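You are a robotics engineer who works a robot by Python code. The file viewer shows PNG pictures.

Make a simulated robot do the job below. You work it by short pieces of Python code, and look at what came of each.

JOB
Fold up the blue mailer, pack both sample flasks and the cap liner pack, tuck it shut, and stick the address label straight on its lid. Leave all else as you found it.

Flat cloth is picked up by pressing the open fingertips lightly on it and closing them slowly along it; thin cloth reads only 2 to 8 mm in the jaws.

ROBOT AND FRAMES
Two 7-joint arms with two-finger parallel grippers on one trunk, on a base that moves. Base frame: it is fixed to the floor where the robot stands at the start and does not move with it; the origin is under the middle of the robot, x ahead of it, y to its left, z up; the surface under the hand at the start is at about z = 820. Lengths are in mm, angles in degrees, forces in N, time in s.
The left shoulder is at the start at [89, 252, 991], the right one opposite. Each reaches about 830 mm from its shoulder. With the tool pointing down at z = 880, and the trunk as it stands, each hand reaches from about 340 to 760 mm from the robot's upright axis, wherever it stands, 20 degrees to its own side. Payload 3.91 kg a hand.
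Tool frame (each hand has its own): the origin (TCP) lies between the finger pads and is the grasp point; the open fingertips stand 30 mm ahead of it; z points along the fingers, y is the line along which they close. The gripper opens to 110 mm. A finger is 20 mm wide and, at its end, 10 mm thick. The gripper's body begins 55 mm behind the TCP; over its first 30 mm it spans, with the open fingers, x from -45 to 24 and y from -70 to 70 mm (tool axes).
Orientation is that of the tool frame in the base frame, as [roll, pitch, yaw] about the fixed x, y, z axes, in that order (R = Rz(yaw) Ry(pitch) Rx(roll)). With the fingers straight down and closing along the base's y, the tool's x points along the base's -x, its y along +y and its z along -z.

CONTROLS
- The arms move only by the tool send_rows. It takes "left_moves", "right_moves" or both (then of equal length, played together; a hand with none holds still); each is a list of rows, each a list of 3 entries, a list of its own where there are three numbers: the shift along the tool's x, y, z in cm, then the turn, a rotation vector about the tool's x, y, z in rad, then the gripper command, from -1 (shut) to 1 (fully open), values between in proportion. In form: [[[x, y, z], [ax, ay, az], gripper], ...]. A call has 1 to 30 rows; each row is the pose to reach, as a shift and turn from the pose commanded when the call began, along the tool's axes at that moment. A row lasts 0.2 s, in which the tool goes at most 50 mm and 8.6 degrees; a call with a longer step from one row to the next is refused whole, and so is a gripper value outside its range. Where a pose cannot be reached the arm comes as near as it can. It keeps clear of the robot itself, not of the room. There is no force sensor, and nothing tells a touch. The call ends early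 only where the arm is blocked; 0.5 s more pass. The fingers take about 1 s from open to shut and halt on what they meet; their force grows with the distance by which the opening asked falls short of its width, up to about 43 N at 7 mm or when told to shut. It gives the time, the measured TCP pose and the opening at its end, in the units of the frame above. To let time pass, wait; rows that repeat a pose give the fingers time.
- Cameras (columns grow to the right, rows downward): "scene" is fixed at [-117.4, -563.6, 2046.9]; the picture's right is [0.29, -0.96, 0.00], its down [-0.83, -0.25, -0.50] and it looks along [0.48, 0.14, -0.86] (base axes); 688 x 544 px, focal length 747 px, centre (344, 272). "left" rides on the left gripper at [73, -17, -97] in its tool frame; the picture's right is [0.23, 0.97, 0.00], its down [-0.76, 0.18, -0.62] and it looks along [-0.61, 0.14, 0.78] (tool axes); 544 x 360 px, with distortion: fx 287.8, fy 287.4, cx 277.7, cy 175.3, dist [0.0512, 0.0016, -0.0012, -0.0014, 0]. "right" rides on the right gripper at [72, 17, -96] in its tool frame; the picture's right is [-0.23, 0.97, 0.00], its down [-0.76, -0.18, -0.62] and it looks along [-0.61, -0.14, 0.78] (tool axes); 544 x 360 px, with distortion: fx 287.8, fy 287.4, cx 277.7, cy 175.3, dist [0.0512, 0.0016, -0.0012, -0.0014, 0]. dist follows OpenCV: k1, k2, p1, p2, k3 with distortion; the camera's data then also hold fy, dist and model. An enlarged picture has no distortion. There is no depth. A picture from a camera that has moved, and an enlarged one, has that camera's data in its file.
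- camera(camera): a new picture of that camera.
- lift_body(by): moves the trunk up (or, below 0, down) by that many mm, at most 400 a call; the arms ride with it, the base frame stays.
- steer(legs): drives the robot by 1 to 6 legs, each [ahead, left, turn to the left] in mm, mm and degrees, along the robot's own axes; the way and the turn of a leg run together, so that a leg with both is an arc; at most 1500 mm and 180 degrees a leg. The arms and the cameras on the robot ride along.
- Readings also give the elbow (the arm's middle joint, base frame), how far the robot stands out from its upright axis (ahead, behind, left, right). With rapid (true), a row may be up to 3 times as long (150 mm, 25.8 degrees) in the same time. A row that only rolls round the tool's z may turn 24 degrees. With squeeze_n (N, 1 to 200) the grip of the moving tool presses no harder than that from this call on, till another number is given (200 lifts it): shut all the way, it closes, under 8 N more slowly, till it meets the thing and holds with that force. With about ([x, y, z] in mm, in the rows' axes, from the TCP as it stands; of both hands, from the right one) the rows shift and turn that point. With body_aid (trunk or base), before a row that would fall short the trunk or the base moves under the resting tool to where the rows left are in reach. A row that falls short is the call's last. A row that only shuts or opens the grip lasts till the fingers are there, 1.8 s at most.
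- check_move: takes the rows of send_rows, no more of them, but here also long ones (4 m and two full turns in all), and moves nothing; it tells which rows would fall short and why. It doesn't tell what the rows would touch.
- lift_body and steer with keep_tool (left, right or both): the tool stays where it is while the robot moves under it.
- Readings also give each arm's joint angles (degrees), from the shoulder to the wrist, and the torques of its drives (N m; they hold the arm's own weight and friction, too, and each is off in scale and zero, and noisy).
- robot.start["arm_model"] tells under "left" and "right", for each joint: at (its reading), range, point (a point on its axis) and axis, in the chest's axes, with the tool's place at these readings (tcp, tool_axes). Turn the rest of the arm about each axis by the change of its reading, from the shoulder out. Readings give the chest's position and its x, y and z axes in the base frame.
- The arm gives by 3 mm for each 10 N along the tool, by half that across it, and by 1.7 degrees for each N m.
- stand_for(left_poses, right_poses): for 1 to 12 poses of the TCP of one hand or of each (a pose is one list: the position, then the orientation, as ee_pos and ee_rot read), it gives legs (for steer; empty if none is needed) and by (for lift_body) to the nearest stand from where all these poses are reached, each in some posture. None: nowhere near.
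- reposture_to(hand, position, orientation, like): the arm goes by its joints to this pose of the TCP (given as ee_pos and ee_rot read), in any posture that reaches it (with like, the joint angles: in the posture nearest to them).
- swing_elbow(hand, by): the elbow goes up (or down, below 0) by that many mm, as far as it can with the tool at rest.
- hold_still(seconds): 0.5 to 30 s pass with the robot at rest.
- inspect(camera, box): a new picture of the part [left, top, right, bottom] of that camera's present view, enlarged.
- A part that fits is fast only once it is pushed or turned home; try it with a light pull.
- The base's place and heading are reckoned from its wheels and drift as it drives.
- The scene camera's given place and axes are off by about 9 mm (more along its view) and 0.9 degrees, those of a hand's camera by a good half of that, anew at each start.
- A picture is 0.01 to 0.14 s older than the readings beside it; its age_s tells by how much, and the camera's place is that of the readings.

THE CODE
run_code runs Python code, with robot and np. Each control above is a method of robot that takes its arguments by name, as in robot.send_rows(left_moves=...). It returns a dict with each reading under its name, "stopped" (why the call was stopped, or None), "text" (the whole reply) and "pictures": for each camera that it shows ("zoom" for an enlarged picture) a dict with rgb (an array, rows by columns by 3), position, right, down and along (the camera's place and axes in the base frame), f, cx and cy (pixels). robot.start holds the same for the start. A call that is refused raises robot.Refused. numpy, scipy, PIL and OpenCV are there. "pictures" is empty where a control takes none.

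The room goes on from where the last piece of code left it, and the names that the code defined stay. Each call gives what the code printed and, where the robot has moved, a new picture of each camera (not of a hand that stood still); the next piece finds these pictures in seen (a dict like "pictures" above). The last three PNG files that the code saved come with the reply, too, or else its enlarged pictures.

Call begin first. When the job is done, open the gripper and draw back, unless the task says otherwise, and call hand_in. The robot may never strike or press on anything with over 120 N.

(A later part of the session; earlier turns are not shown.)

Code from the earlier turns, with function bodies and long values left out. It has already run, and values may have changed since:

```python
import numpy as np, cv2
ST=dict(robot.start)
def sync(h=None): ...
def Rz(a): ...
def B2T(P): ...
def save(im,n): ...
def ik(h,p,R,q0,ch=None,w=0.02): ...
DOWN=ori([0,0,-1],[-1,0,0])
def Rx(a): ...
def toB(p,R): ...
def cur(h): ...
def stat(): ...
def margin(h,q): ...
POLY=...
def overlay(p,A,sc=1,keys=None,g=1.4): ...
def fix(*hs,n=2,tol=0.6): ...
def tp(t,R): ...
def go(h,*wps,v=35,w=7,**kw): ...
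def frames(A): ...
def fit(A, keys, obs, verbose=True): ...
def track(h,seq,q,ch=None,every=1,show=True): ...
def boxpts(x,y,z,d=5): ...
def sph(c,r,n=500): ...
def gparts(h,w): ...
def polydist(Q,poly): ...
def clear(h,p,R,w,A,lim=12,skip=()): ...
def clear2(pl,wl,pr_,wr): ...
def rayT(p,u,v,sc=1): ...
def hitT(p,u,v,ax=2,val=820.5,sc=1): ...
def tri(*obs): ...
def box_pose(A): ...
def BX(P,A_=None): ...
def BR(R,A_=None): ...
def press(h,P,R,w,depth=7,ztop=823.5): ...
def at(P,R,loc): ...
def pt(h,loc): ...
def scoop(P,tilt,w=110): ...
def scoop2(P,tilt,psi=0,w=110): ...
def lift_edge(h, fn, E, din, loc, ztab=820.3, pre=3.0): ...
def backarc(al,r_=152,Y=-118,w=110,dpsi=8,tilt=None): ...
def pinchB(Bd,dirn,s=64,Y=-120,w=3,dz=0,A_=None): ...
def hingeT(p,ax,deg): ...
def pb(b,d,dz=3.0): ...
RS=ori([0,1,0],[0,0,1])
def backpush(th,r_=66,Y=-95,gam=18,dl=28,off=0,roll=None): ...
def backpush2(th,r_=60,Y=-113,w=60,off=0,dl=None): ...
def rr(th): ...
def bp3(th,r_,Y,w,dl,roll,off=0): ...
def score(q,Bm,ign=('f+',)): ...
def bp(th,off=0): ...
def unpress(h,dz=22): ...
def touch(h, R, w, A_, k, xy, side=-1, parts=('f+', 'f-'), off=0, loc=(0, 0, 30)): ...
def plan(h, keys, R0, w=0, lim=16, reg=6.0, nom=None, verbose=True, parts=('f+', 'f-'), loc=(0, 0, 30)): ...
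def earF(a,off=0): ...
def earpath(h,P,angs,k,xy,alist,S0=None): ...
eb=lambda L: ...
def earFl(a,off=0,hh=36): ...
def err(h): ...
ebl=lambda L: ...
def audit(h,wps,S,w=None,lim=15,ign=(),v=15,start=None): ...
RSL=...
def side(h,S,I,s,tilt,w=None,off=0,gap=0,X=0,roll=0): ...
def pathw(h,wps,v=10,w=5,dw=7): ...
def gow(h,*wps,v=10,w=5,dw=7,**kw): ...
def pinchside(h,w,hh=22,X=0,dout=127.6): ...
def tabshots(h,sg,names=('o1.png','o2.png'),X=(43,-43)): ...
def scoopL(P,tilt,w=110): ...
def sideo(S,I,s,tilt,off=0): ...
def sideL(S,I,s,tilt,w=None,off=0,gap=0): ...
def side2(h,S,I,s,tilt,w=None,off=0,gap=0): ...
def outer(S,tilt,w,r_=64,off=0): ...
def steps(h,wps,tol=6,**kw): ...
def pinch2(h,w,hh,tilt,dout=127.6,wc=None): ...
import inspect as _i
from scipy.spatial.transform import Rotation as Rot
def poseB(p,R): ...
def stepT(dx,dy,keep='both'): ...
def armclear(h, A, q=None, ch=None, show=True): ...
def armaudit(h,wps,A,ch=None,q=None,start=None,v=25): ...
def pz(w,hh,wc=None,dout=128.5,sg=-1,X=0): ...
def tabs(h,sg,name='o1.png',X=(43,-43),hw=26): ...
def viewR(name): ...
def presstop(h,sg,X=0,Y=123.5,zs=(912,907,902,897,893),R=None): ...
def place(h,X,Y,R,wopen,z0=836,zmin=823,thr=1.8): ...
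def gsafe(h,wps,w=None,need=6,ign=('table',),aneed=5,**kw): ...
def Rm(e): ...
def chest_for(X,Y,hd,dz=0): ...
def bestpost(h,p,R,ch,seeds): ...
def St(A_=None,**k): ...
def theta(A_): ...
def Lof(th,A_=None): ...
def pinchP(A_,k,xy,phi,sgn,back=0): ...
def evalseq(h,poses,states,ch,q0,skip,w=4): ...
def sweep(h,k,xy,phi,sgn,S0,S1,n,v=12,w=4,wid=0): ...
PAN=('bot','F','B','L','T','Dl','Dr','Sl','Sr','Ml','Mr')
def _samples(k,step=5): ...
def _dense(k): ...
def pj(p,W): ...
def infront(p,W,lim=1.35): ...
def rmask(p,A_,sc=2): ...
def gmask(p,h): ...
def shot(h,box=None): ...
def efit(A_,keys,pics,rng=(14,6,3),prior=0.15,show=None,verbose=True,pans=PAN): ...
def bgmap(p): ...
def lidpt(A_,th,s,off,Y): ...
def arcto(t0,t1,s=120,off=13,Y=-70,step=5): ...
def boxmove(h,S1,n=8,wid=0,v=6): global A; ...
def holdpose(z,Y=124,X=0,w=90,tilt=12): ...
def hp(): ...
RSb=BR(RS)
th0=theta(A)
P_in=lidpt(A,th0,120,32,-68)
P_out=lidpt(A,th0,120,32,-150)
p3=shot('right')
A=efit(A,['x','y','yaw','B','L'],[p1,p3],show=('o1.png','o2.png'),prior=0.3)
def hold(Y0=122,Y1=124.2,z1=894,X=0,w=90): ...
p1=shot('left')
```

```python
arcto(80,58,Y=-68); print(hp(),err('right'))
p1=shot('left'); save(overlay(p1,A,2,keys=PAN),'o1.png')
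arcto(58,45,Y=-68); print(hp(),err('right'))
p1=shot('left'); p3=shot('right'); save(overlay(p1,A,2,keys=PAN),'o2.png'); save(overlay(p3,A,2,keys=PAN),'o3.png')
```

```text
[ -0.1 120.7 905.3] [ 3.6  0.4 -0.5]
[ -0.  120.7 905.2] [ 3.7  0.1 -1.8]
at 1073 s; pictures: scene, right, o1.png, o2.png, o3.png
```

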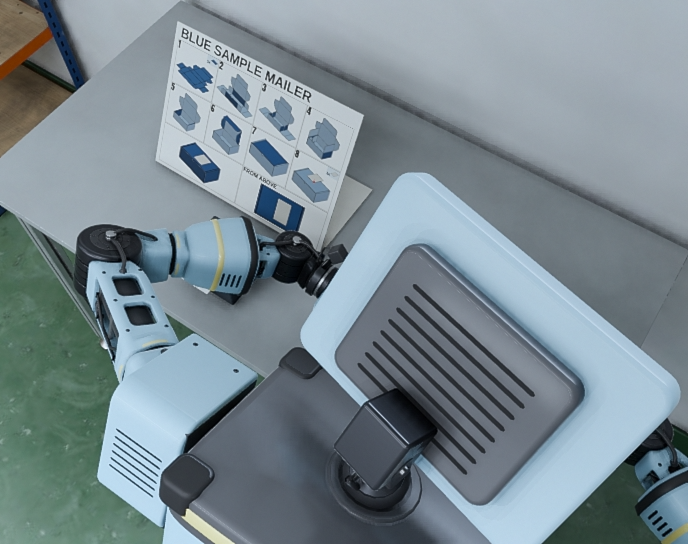

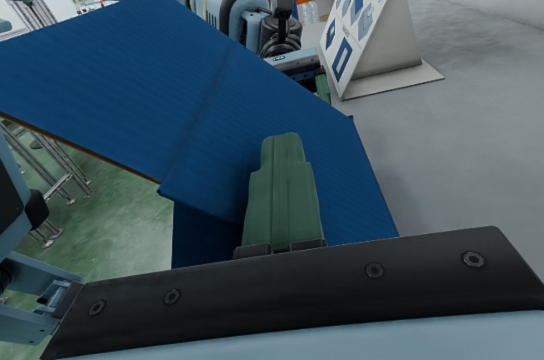

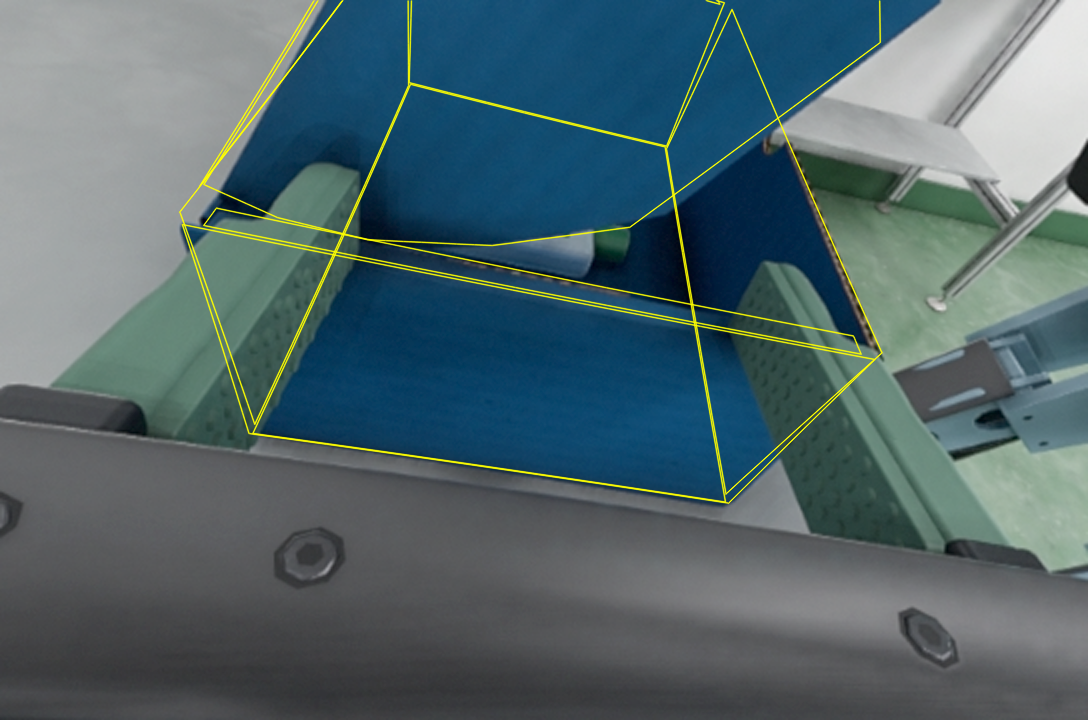

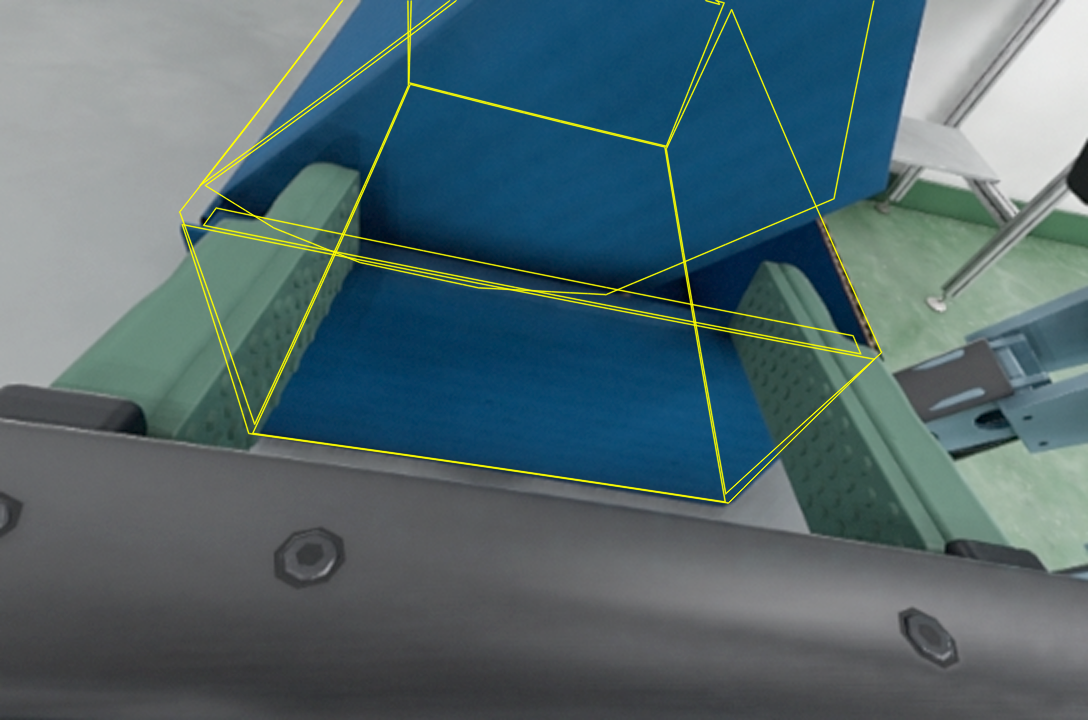

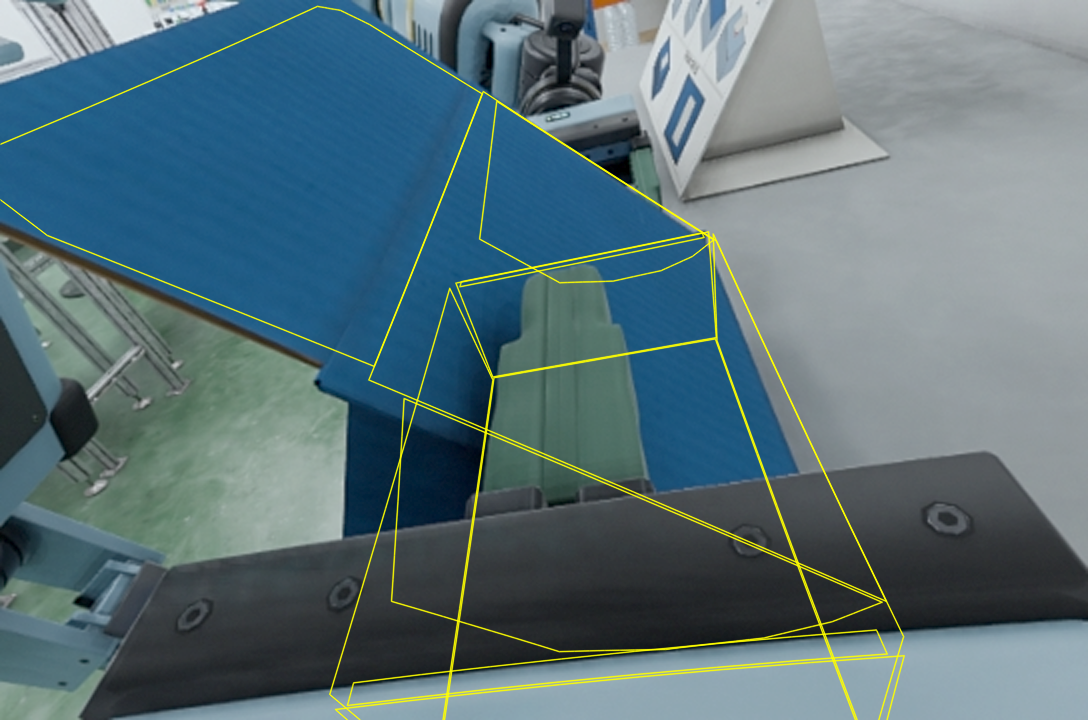

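```python
A.update(B=93.5); A['L']=Lof(47)
A2=fit(A,['B','L','T'],[(p1,2,[(203,217,'B',(165,122.5,-1.5)),(888,190,'Dl',(286,187,-1.5))]),(p3,2,[(316,386,'L',(322,-112.8)),(347,402,'Dr',(314,-114,-1.5)),(705,231,'L',(165,112.8,-1.5))])])
A2=efit(A2,['B','L','T','Dr','Dl'],[p1,p3],show=('o1.png','o2.png'),prior=0.2,rng=(8,5,3))
```

```text
{'B': 95.3, 'L': 38.6, 'T': 1.6} res [20.4  3.9 -6.  11.5 12.3 -6.8 13.1  4.6 -4.5 11.5]
{'B': 93.5, 'L': 41.7, 'T': -1.6, 'Dr': 89.0, 'Dl': 93.0} theta 44.9 n {'F': 3, 'B': 30, 'L': 37, 'Dl': 1, 'Sl': 13, 'Ml': 2, 'T': 8} med 0.57 p90 2.16
at 1073 s; pictures: o1.png, o2.png
```

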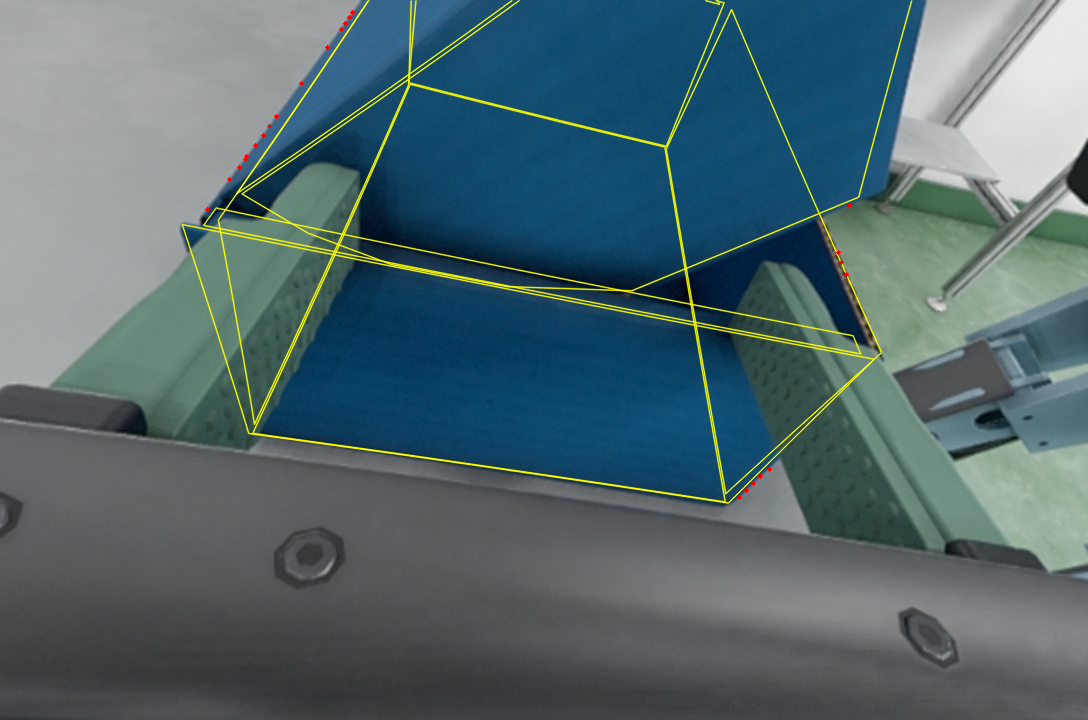

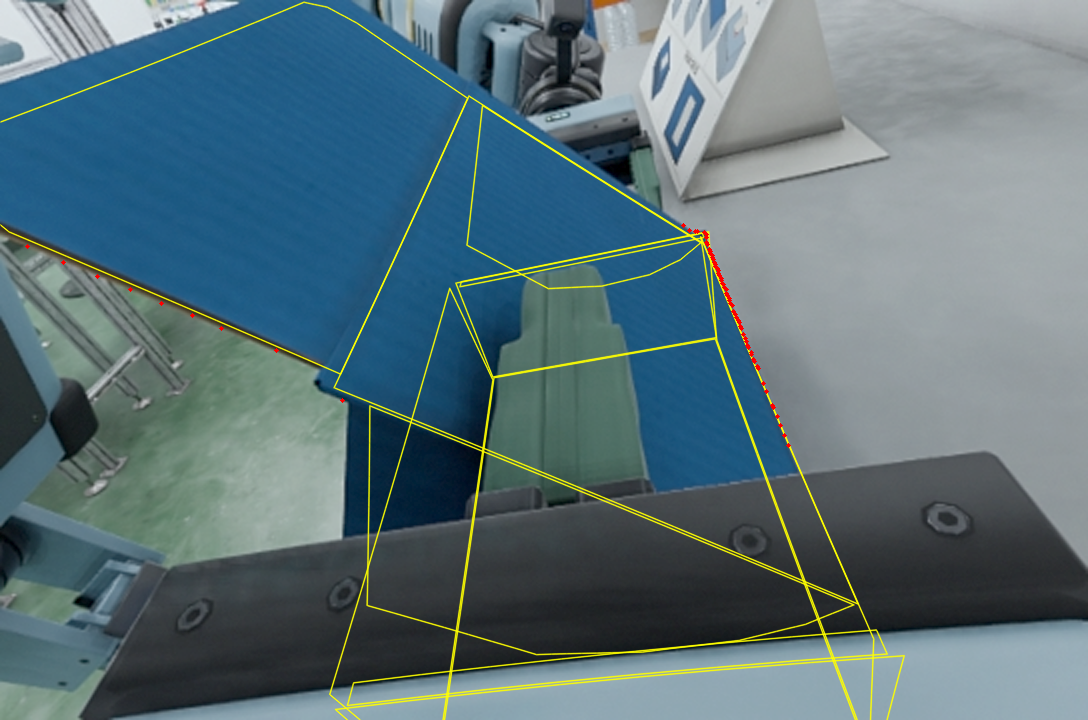

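```python
LX=325.0
POLY['L']=np.array([[165,-112.8],[LX,-112.8],[LX,112.8],[165,112.8]])
POLY['T']=np.array(POLY['T'],float)+[3,0]
for k,s in (('Dr',-1),('Dl',1)):
    POLY[k]=np.array([[166.5,112.8],[170,128],[180.5,146],[202,168],[231.5,187],[290,187],[317.5,112.8]])*[1,s]
_src=_i.getsource(frames).replace('hingeT((322,0)','hingeT((LX,0)'); exec(_src)
A=efit(St(A2,B=92.5),['B','L','T'],[p1,p3],prior=0.2,rng=(8,5,3))
arcto(theta(A),34,Y=-68); print(hp(),err('right'))
p1=shot('left'); save(overlay(p1,A,2,keys=PAN),'o1.png')
arcto(34,92,Y=-68,off=14)
p,R=cur('right'); go('right',(p+[8,-100,0],R,0),v=12)
p1=shot('left'); p3=shot('right'); A['L']=Lof(75); save(overlay(p3,A,2,keys=PAN),'o3.png')
```

```text
{'B': 93.7, 'L': 41.9, 'T': -5.8} theta 44.5 n {'F': 3, 'L': 30, 'Dl': 4, 'Sl': 13, 'Ml': 3, 'B': 29, 'T': 4, 'Dr': 6} med 0.76 p90 2.37
[ -0.1 120.8 905.3] [ 2.3 -1.2 -0.8]
at 1081 s; pictures: scene, right, o1.png, o3.png
```

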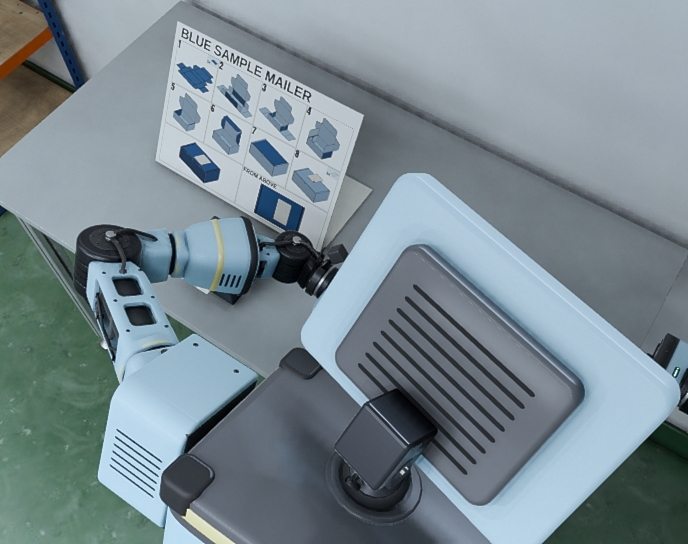

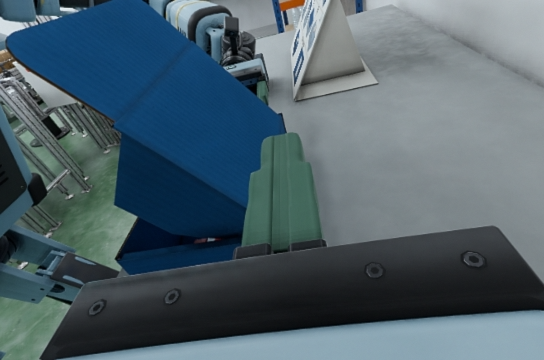

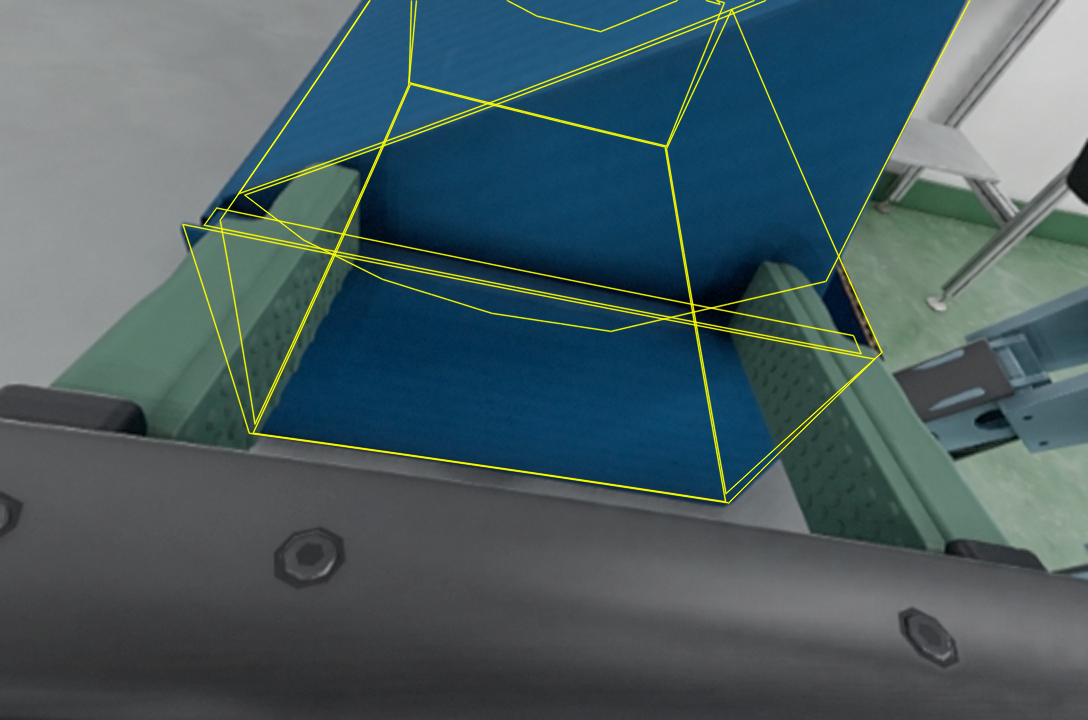

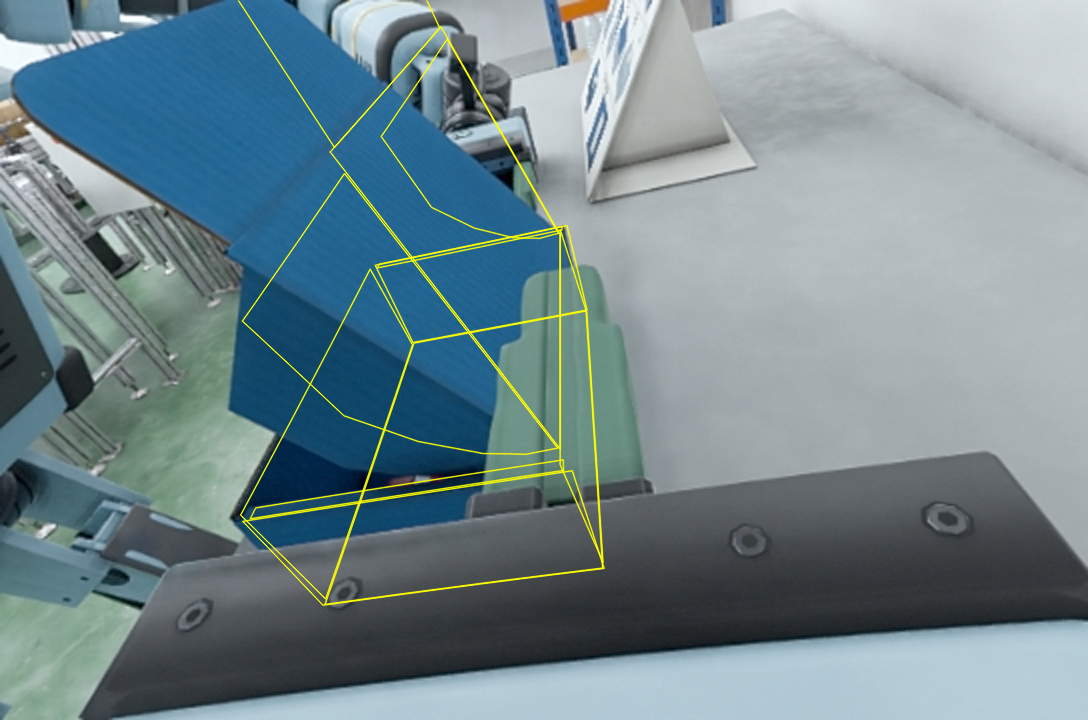

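```python
A.update(B=92,T=0); A['L']=Lof(54)
A=efit(A,['x','y','yaw','B','L','T','Dr','Dl'],[p1,p3],prior=0.3,show=('o1.png','o2.png'))
th1=theta(A)
for st in ((-410,-112,0,20),(-500,-90,0,20),(-550,-90,0,20),(-550,0,0,20)):
  for phi,PT in ((180,(376,-25)),(160,(376,-45))):
    for sgn in (1,-1):
        states=[A,A]+[St(T=d,L=Lof(th1+(88-th1)*d/104)) for d in np.linspace(10,104,9)]+[St(T=58,L=Lof(60))]
        poses=[pinchP(S_,'T',PT,phi,sgn,back=(45 if i==0 else 0)) for i,S_ in enumerate(states)]
        res=[evalseq('right',poses,states,chest_for(*st),[115,50,-90,110,-85,60,q7],('f+:T','f-:T')) for q7 in (-100,100)]
        res.sort(key=lambda r:(float(r[0].split()[0][1:]),-float(r[0].split()[1][1:])))
        print(st[:2],phi,sgn,*res[0], 'cam',np.round(poses[0][1][:,0],1))
```

```text
{'x': 6.9, 'y': -88.0, 'yaw': -1.6, 'B': 92.9, 'L': 32.0, 'T': 0.6, 'Dr': 88.3, 'Dl': 91.3} theta 55.2 n {'F': 14, 'B': 1, 'L': 5, 'Dl': 7, 'Sl': 13, 'Ml': 2, 'T': 36, 'Dr': 19, 'Sr': 1} med 0.61 p90 1.91
(-410, -112) 180 1 e65 m0 [ 151.   10.  -86.  128.  -87.   94. -150.] [ 155.  -23. -120.  138. -119.  115.  -98.] {} cam [-0. -1. -0.]
(-410, -112) 180 -1 e65 m0 [153.  10. -87. 128. -86.  92.  30.] [ 155.  -23. -120.  138. -119.  115.   82.] {} cam [0. 1. 0.]
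(-410, -112) 160 1 e60 m0 [ 144.   31.  -82.  144.  -98.   80. -156.] [ 156.  -23. -134.  144. -148.  115.  -96.] {} cam [ 0.2 -0.9 -0.3]
(-410, -112) 160 -1 e59 m0 [139.  31. -78. 144. -99.  84.  23.] [ 156.  -23. -134.  144. -148.  115.   84.] {} cam [-0.2  0.9  0.3]
(-500, -90) 180 1 e6 m0 [ 148.   17.  -93.  121.  -94.   89. -165.] [ 149.  -14. -131.  133. -140.  112. -112.] {} cam [-0. -1. -0.]
(-500, -90) 180 -1 e7 m0 [144.  18. -90. 121. -96.  93.  14.] [ 149.  -14. -131.  133. -141.  113.   67.] {} cam [0. 1. 0.]
(-500, -90) 160 1 e90 m0 [ 156.   37. -105.  133.  -98.   60. -172.] [ 158.  -13. -147.  144. -164.  103. -101.] {} cam [ 0.2 -0.9 -0.3]
(-500, -90) 160 -1 e90 m0 [ 131.   38.  -78.  133. -104.   81.    4.] [ 157.  -13. -147.  144. -164.  103.   79.] {} cam [-0.2  0.9  0.3]
(-550, -90) 180 1 e3 m0 [ 152.   17. -102.  113.  -93.   80. -172.] [ 146.   -8. -133.  127. -149.  107. -120.] {} cam [-0. -1. -0.]
(-550, -90) 180 -1 e0 m0 [ 141.   18.  -90.  113. -100.   92.    6.] [ 146.   -8. -133.  127. -149.  107.   59.] {} cam [0. 1. 0.]
(-550, -90) 160 1 e98 m0 [ 158.   35. -112.  124.  -96.   53. -172.] [ 157.   -9. -147.  137. -164.   94. -104.] {} cam [ 0.2 -0.9 -0.3]
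(-550, -90) 160 -1 e97 m0 [ 129.   37.  -80.  124. -105.   78.   -5.] [ 157.   -9. -147.  137. -164.   94.   76.] {} cam [-0.2  0.9  0.3]
(-550, 0) 180 1 e44 m0 [ 157.   32. -108.  123.  -94.   76. -172.] [ 150.    2. -144.  138. -159.  107. -115.] {} cam [-0. -1. -0.]
(-550, 0) 180 -1 e44 m0 [ 139.   34.  -88.  123. -101.   92.   -1.] [ 149.    2. -144.  138. -159.  107.   64.] {} cam [0. 1. 0.]
(-550, 0) 160 1 e58 m0 [ 128.   54.  -78.  128. -100.   75.  163.] [  24.  -15.   -6.  143. -164.   59.   67.] {} cam [ 0.2 -0.9 -0.3]
(-550, 0) 160 -1 e122 m0 [ 128.   54.  -79.  128. -100.   74.  -16.] [  24.  -15.   -6.  143. -164.   59. -112.] {} cam [-0.2  0.9  0.3]
at 1081 s; pictures: o1.png, o2.png
```

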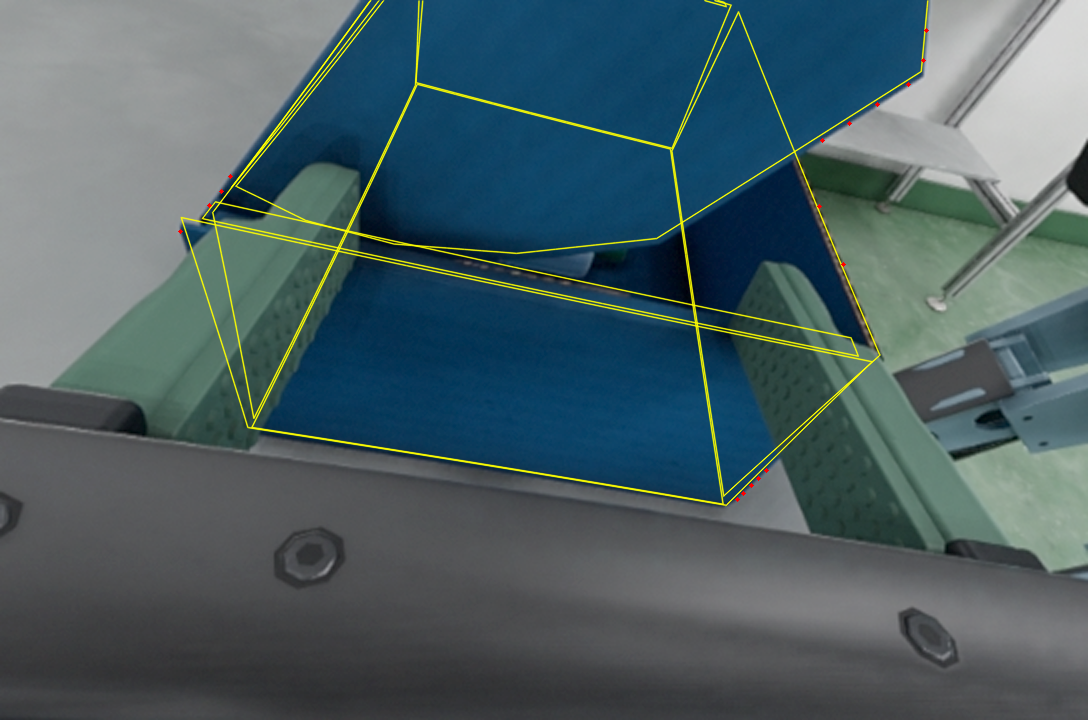

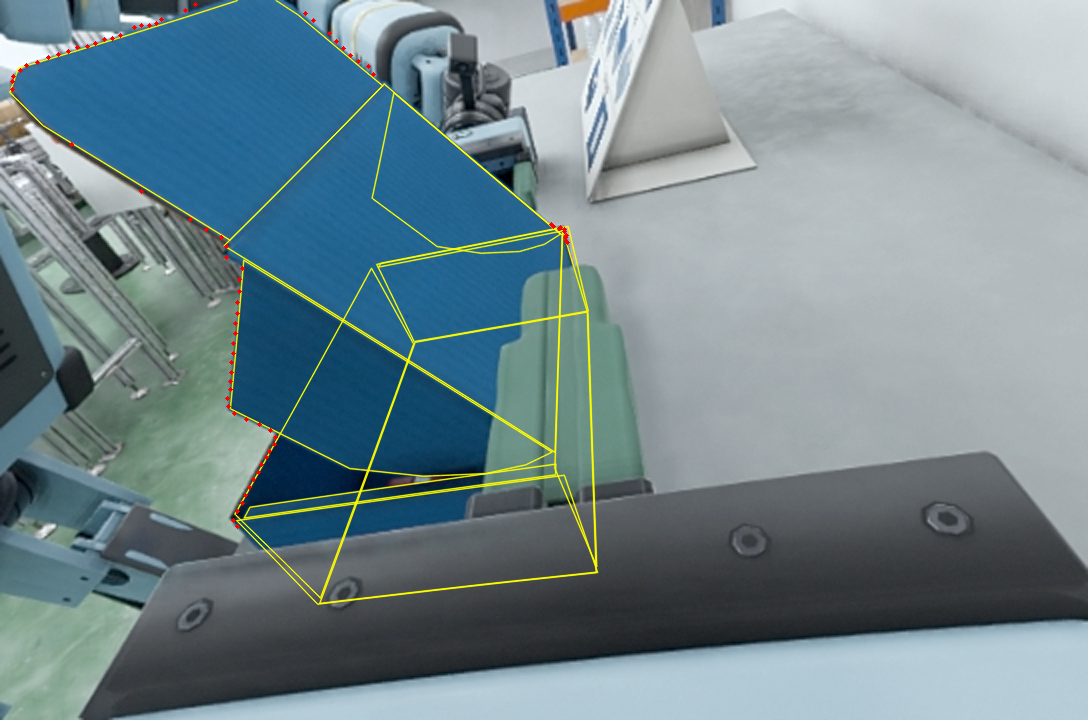

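```python
out=[]
for X in (-560,-620,-680):
 for Y in (-160,-90):
  for dz in (-140,-50,30):
   for phi,PT in ((180,(376,-45)),(195,(376,-45))):
        states=[A,A]+[St(T=d,L=Lof(th1+(100-th1)*d/117)) for d in np.linspace(10,117,8)]+[St(T=95,L=Lof(90)),St(T=70,L=Lof(70))]
        poses=[pinchP(S_,'T',PT,phi,-1,back=(45 if i==0 else 0)) for i,S_ in enumerate(states)]+[pinchP(states[-1],'T',PT,phi,-1,back=45)]
        ch=chest_for(X,Y,0,dz); seq=[toB(p,R) for p,R in poses]; q,e=ik('right',*seq[0],[135,20,-90,110,-100,90,10],ch); o=track('right',seq,q,ch,show=False)
        out.append((max(x[1] for x in o),min(margin('right',x[0]) for x in o),X,Y,dz,phi,np.round(o[0][0]),np.round(o[9][0]),np.round(o[-1][0])))
out.sort(key=lambda r:(round(r[0]),-r[1]))
for r in out[:10]: print('e%.0f m%.0f'%r[:2],*r[2:])
print([np.round(p[0]) for p in poses])
```

```text
e0 m7 -680 -160 -140 195 [ 161.  -13.  -88.   46. -100.  105.  -31.] [ 150.  -13. -128.   68. -157.   89.   32.] [ 158.   -6. -109.   95. -142.  105.   23.]
e0 m6 -620 -90 -50 195 [152.   8. -93.  88. -95. 102.  -8.] [ 143.   -7. -138.   89. -158.  101.   49.] [ 154.   -4. -123.  115. -138.  109.   45.]
e0 m5 -620 -160 -50 195 [152.  -5. -93.  75. -95. 102.  -9.] [ 139.  -16. -134.   77. -157.   99.   43.] [ 151.  -13. -119.  103. -136.  110.   40.]
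e0 m5 -680 -160 -50 195 [ 148.   -9.  -94.   59. -100.   99.  -21.] [ 133.  -17. -136.   59. -159.   87.   39.] [ 146.  -11. -120.   93. -143.  103.   33.]
e0 m4 -680 -90 -140 195 [161.   1. -88.  64. -98. 106. -27.] [ 154.   -3. -130.   81. -160.   90.   37.] [ 159.    5. -110.  107. -144.  105.   24.]
e0 m3 -620 -160 30 195 [ 140.   -4.  -99.   79. -100.   96.   -4.] [ 122.  -19. -140.   65. -161.   97.   46.] [ 135.  -17. -126.   97. -142.  109.   45.]
e0 m3 -680 -90 -50 195 [ 149.    4.  -95.   74. -100.   98.  -19.] [ 138.   -8. -139.   74. -161.   90.   45.] [ 149.   -1. -123.  105. -145.  102.   38.]
e0 m3 -620 -160 -140 195 [164.  -7. -86.  64. -94. 109. -19.] [ 155.  -11. -125.   84. -155.   99.   35.] [ 162.   -7. -107.  104. -135.  112.   28.]
e0 m2 -620 -90 30 195 [ 141.    8.  -99.   92. -101.   96.   -3.] [ 127.  -11. -143.   79. -162.  100.   53.] [ 139.   -9. -131.  110. -143.  109.   52.]
e0 m2 -620 -90 -140 195 [164.   5. -87.  78. -93. 109. -17.] [ 158.   -0. -128.   96. -158.  100.   38.] [ 163.    4. -109.  117. -137.  113.   30.]
[array([ -79., -111., 1138.]), array([ -54., -124., 1103.]), array([ -51., -124., 1104.]), array([ -46., -124., 1102.]), array([ -38., -124., 1097.]), array([ -28., -124., 1090.]), array([ -16., -125., 1081.]), array([  -1., -125., 1069.]), array([  16., -126., 1055.]), array([  34., -126., 1040.]), array([   4., -125., 1059.]), array([ -51., -124., 1057.]), array([ -94., -111., 1057.])]
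at 1081 s; pictures: none, as the robot has not moved
```

```python
out=[]
for X in (-500,-560,-620):
 for Y in (-20,70,160):
  for dz in (-50,30):
   for phi,PT in ((135,(379,-52)),(148,(378,-52))):
    for sgn,q7 in ((-1,0),(1,150),(1,-150)):
        states=[A,A]+[St(T=d,L=Lof(th1+(95-th1)*d/117)) for d in np.linspace(10,117,8)]+[St(T=95,L=Lof(85)),St(T=70,L=Lof(65))]
        poses=[pinchP(S_,'T',PT,phi,sgn,back=(45 if i==0 else 0)) for i,S_ in enumerate(states)]+[pinchP(states[-1],'T',PT,phi,sgn,back=45)]
        ch=chest_for(X,Y,0,dz); seq=[toB(p,R) for p,R in poses]; q,e=ik('right',*seq[0],[125,50,-85,110,-70,60,q7],ch); o=track('right',seq,q,ch,show=False)
        out.append((max(x[1] for x in o),min(margin('right',x[0]) for x in o),X,Y,dz,phi,sgn,np.round(o[0][0]),np.round(o[9][0]),np.round(o[-1][0])))
out.sort(key=lambda r:(round(r[0]),-r[1]))
for r in out[:12]: print('e%.0f m%.0f'%r[:2],*r[2:])
for phi,PT in ((135,(379,-52)),(148,(378,-52))):
    S_=St(T=117,L=Lof(95)); print(clear('right',*pinchP(S_,'T',PT,phi,-1),4,S_,25))
```

```text
e0 m36 -620 160 30 135 1 [114.  74. -77.  95. -54.  59.  91.] [ 56.  43. -22.  79. -27.  38. -23.] [ 27.  68.  -8. 108. -16.  24.  -9.]
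e0 m29 -620 160 -50 135 1 [125.  73. -70.  94. -55.  69. 100.] [ 65.  50. -22.  89. -30.  30. -10.] [ 25.  79.   4. 115. -10.  20.  -3.]
e0 m27 -620 70 30 135 1 [115.  68. -78. 105. -64.  51. 107.] [ 52.  27. -12.  87. -59.  35.  -5.] [ 35.  58. -16. 117. -61.  14.  28.]
e0 m26 -560 160 30 135 1 [118.  84. -82. 108. -53.  56.  94.] [ 48.  57. -28.  94.  -1.  31. -41.] [-11.  78.  18. 118.  20.  24. -43.]
e0 m23 -620 160 30 148 1 [122.  74. -81. 104. -72.  60. 110.] [  62.   55.  -47.   89. -138.  -24.  100.] [  20.   71.   -8.  120. -113.   -6.   87.]
e0 m21 -620 160 30 148 -1 [120.  74. -80. 104. -73.  60. -70.] [  62.   55.  -46.   89. -139.  -24.  -80.] [  20.   71.   -8.  120. -115.   -6.  -91.]
e0 m21 -620 -20 30 135 1 [118.  59. -81. 110. -77.  45. 125.] [  74.   42.  -60.   90. -137.  -16.   92.] [  43.   47.  -27.  122. -125.   15.   85.]
e0 m19 -620 70 -50 135 1 [126.  67. -71. 103. -63.  61. 114.] [ 63.  37. -18.  97. -63.  25.  13.] [ 50.  72. -21. 125. -75.   7.  58.]
e0 m19 -560 160 -50 135 1 [128.  82. -72. 106. -53.  67. 103.] [ 57.  65. -27. 103.   2.  23. -34.] [-21.  75.  47. 125.  -4.  20.  -9.]
e0 m19 -620 -20 30 135 -1 [116.  59. -79. 110. -78.  46. -54.] [  73.   41.  -59.   90. -138.  -16.  -87.] [  44.   48.  -27.  122. -126.   15.  -93.]
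e0 m17 -500 160 30 135 1 [124.  94. -86. 119. -52.  56.  95.] [ 108.   77. -114.  106.   61.   46.  -90.] [ 101.  102. -106.  127.   43.   32.  -66.]
e0 m17 -620 160 -50 148 -1 [131.  71. -71. 101. -71.  72. -65.] [  67.   59.  -37.   99. -140.  -12.  -75.] [  18.   73.   12.  127. -126.    5.  -72.]
{'f+:T': 0, 'f+:Dr': 13, 'f-:T': 0, 'f-:Dr': 4, 'body:Dr': 1}
{'f+:T': 0, 'f-:T': 0, 'f-:Dr': 19, 'body:Mr': 24, 'body:Ir': 25, 'body:Dr': 3}
at 1081 s; pictures: none, as the robot has not moved
```

```python
PHT=143; PT=(378,-12)
for S_ in (St(T=117,L=Lof(95)),St(T=60,L=Lof(75)),A): print(clear('right',*pinchP(S_,'T',PT,PHT,1),4,S_,30))
go('left',holdpose(915,Y=124),v=3); sync('left')
gsafe('left',[holdpose(960,Y=165,tilt=30)],v=15,need=5,aneed=15)
gsafe('right',[(np.array([60,-350,1060.]),Rx(45)@Rz(-90)@DOWN,40),(np.array([-20,-330,1110.]),Rz(-100)@DOWN,40)],v=20,need=10)
gsafe('right',[(np.array([-30,-330,1120.]),Rz(-200)@DOWN,40)],v=20,need=10)
gsafe('left',[(np.array([0,150,1030.]),BR(Rx(40)@RSL),90)],v=15,need=5,aneed=15)
stepT(-190,0,keep=None)
stat(); print(B2T(np.array(ST['right_elbow'])),B2T(np.array(ST['left_elbow'])))
```

```text
{'f+:T': 0, 'f-:T': 0, 'body:T': 29, 'body:Dr': 24, 'cam:Dr': 10, 'wrist:F': 28, 'wrist:Sr': 28, 'wrist:Mr': 29}
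{'f+:T': 0, 'f-:T': 0, 'body:T': 29}
{'f+:T': 0, 'f-:T': 0, 'body:T': 29}
{'f+:EFl': 24, 'f+:Sl': 19, 'f+:Ml': 18, 'f+:Il': 22, 'f+:Dl': 14, 'f-:L': 12, 'f-:Sl': 19, 'f-:Ml': 18, 'f-:Il': 22, 'f-:Dl': 12} ({}, 'e0', 'm29', array([102.,  73., -91., 115., -40.,  49., -77.]), array([-223.,  448., 1137.]))
{} ({}, 'e0', 'm18', array([136.,  51., -90., 122., -69.,  97.,  -9.]), array([-145., -608., 1252.]))
{} ({}, 'e0', 'm20', array([142.,  51., -95., 123., -66.,  95.,  91.]), array([-155., -610., 1272.]))
{} ({}, 'e0', 'm27', array([110.,  80., -87., 117., -47.,  62., -65.]), array([-257.,  460., 1158.]))
step -190 0 t 2.1 None axis [-604.2 -110.1] -16.9 []
left tcp [-193.9  152.3 1028.5] tip [-194.4  129.3 1009.2] err [0. 0. 0.] aerr [0. 0. 0.] w 89.4 q [111.2  79.8 -90.  116.6 -46.9  61.6 -66.3]
right tcp [-221.  -328.4 1118.5] tip [-221.  -328.4 1088.5] err [0. 0. 0.] aerr [0. 0. 0.] w 39.9 q [ 147.7   50.6 -102.4  122.5  -64.6   90.8   88.7]
[-359.7 -604.9 1288.6] [-453.8  463.2 1162.5]
at 1096 s; pictures: scene, right, left
```

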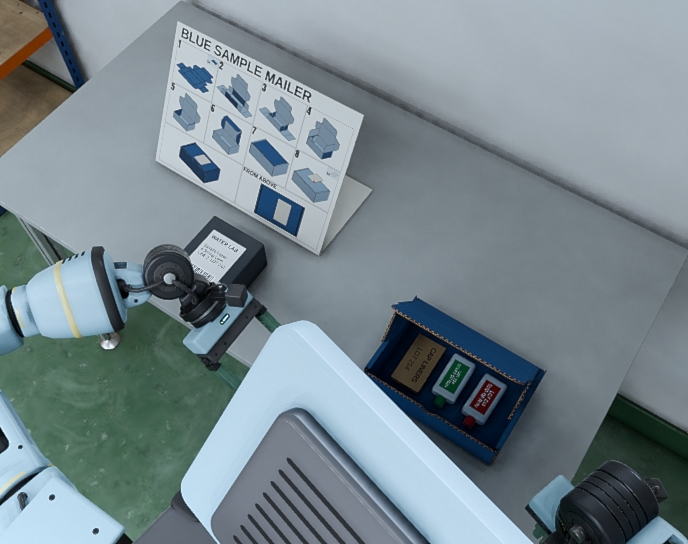

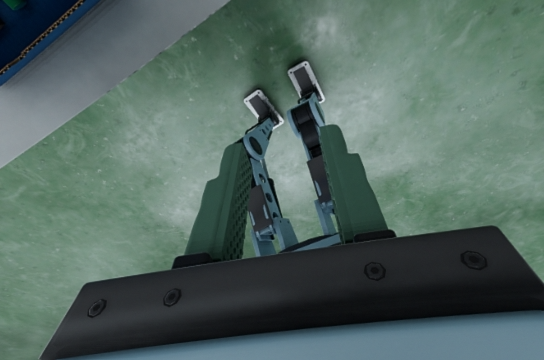

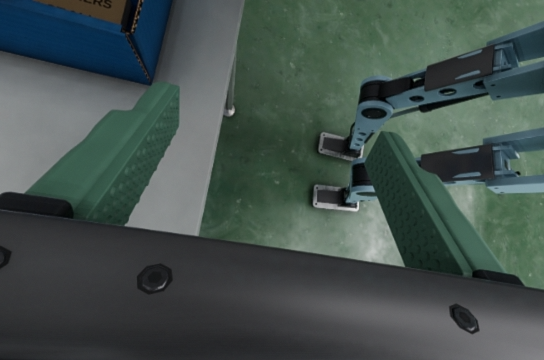

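```python
stepT(0,268,keep='left')
gsafe('left',[(np.array([-20,215,1085.]),Rx(8)@RSL,110)],v=20,need=10,aneed=15)
p1=shot('left'); A=efit(A,['x','y','yaw','L','T'],[p1],prior=0.3,show=('o1.png',))
pre=pinchP(A,'T',PT,PHT,1,back=55); print(pre[0],np.round(pre[1],2),Rot.from_matrix(cur('right')[1].T@pre[1]).magnitude()*57.3)
wps=[(pre[0]+[-30,-20,10],pre[1],44),(pre[0],pre[1],44)]
print(audit('right',wps,A,lim=30),armaudit('right',wps,A))
```

```text
step 0 268 t 5.9 None axis [-601.6  157.9] -17.0 []
{} ({}, 'e0', 'm26', array([ 91.,  36., -64.,  82., -37.,  52., -72.]), array([-270.,  580., 1072.]))
{'x': 6.4, 'y': -90.0, 'yaw': -1.2, 'L': 31.4, 'T': 1.3} theta 55.8 n {'bot': 32, 'F': 59, 'B': 43, 'L': 65, 'T': 6, 'Dr': 24, 'Sl': 57, 'Sr': 7, 'Ml': 1, 'Mr': 12} med 0.38 p90 1.32
[ -77.5 -151.4 1136.7] [[ 0.3 -0.8  0.5]
 [-0.8  0.   0.6]
 [-0.5 -0.6 -0.7]] 75.65265908060778
{'f-:T': 25, 'f+:T': 25} ({}, 'e0', 'm23', array([116.,  73., -77., 108., -69.,  57., 111.]), array([-430., -407., 1180.]))
at 1104 s; pictures: scene, right, left, o1.png
```

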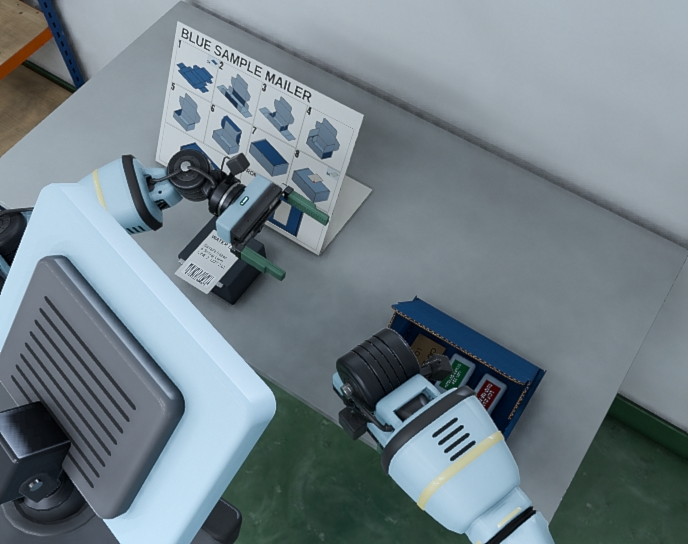

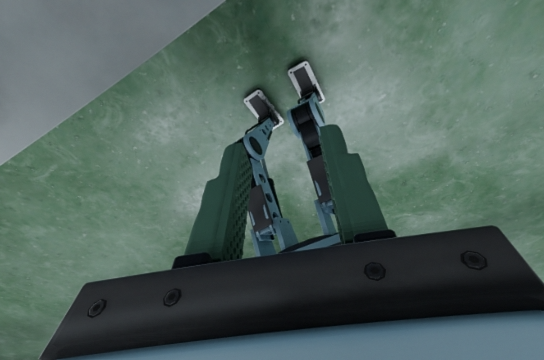

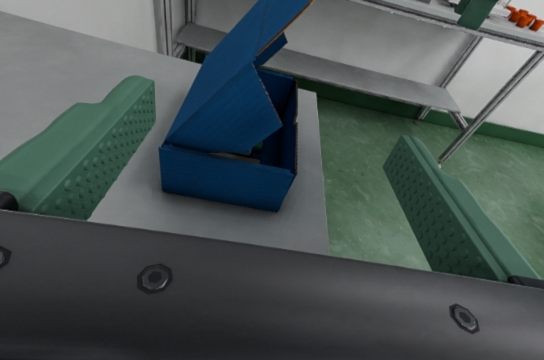

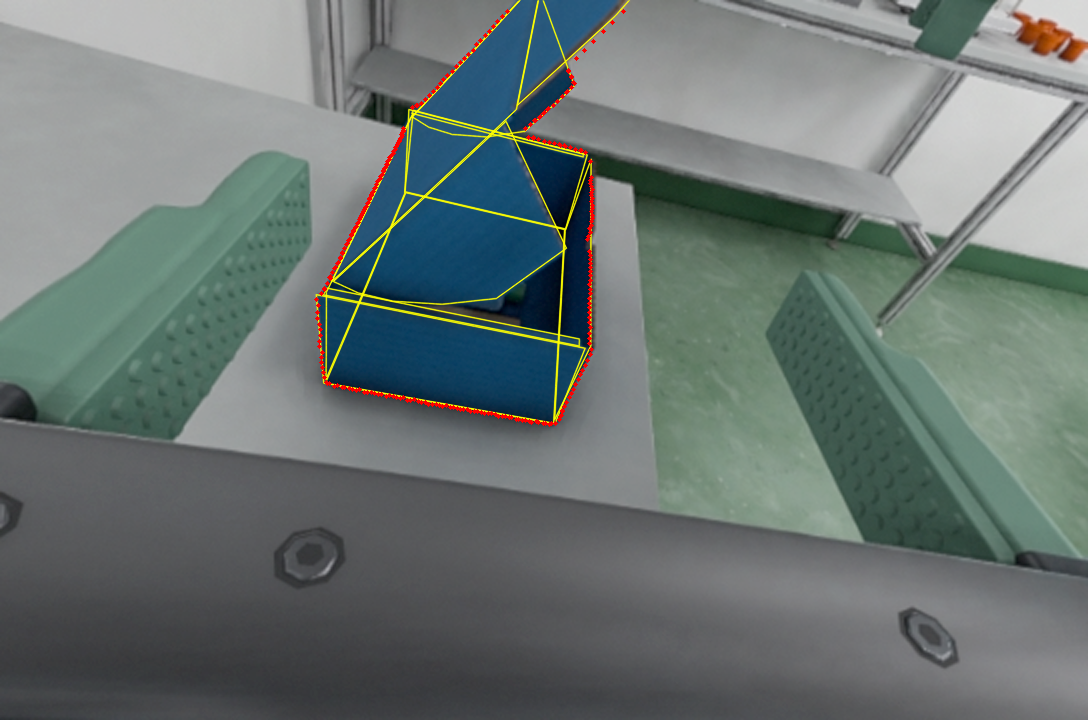

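```python
gsafe('left',[(np.array([-20,215,1100.]),Rx(-5)@RSL,110)],v=20,need=10,aneed=15)
gsafe('right',wps,v=15,need=10); fix('right')
p1=shot('left'); p3=shot('right'); A=efit(A,['x','y','yaw','L','T'],[p1,p3],prior=0.3,show=('o1.png','o2.png'))
```

```text
{} ({}, 'e0', 'm57', array([ 85.,  34., -58.,  81., -28.,  52., -81.]), array([-276.,  571., 1043.]))
{} ({}, 'e0', 'm23', array([116.,  73., -77., 108., -69.,  57., 111.]), array([-430., -407., 1180.]))
{'x': 7.9, 'y': -91.9, 'yaw': -1.2, 'L': 31.7, 'T': 1.0} theta 55.4 n {'F': 38, 'B': 43, 'L': 76, 'T': 102, 'Dl': 36, 'Dr': 26, 'Sl': 22, 'Sr': 13, 'Ml': 13, 'Mr': 12} med 0.65 p90 2.02
at 1110 s; pictures: scene, right, left, o1.png, o2.png
```

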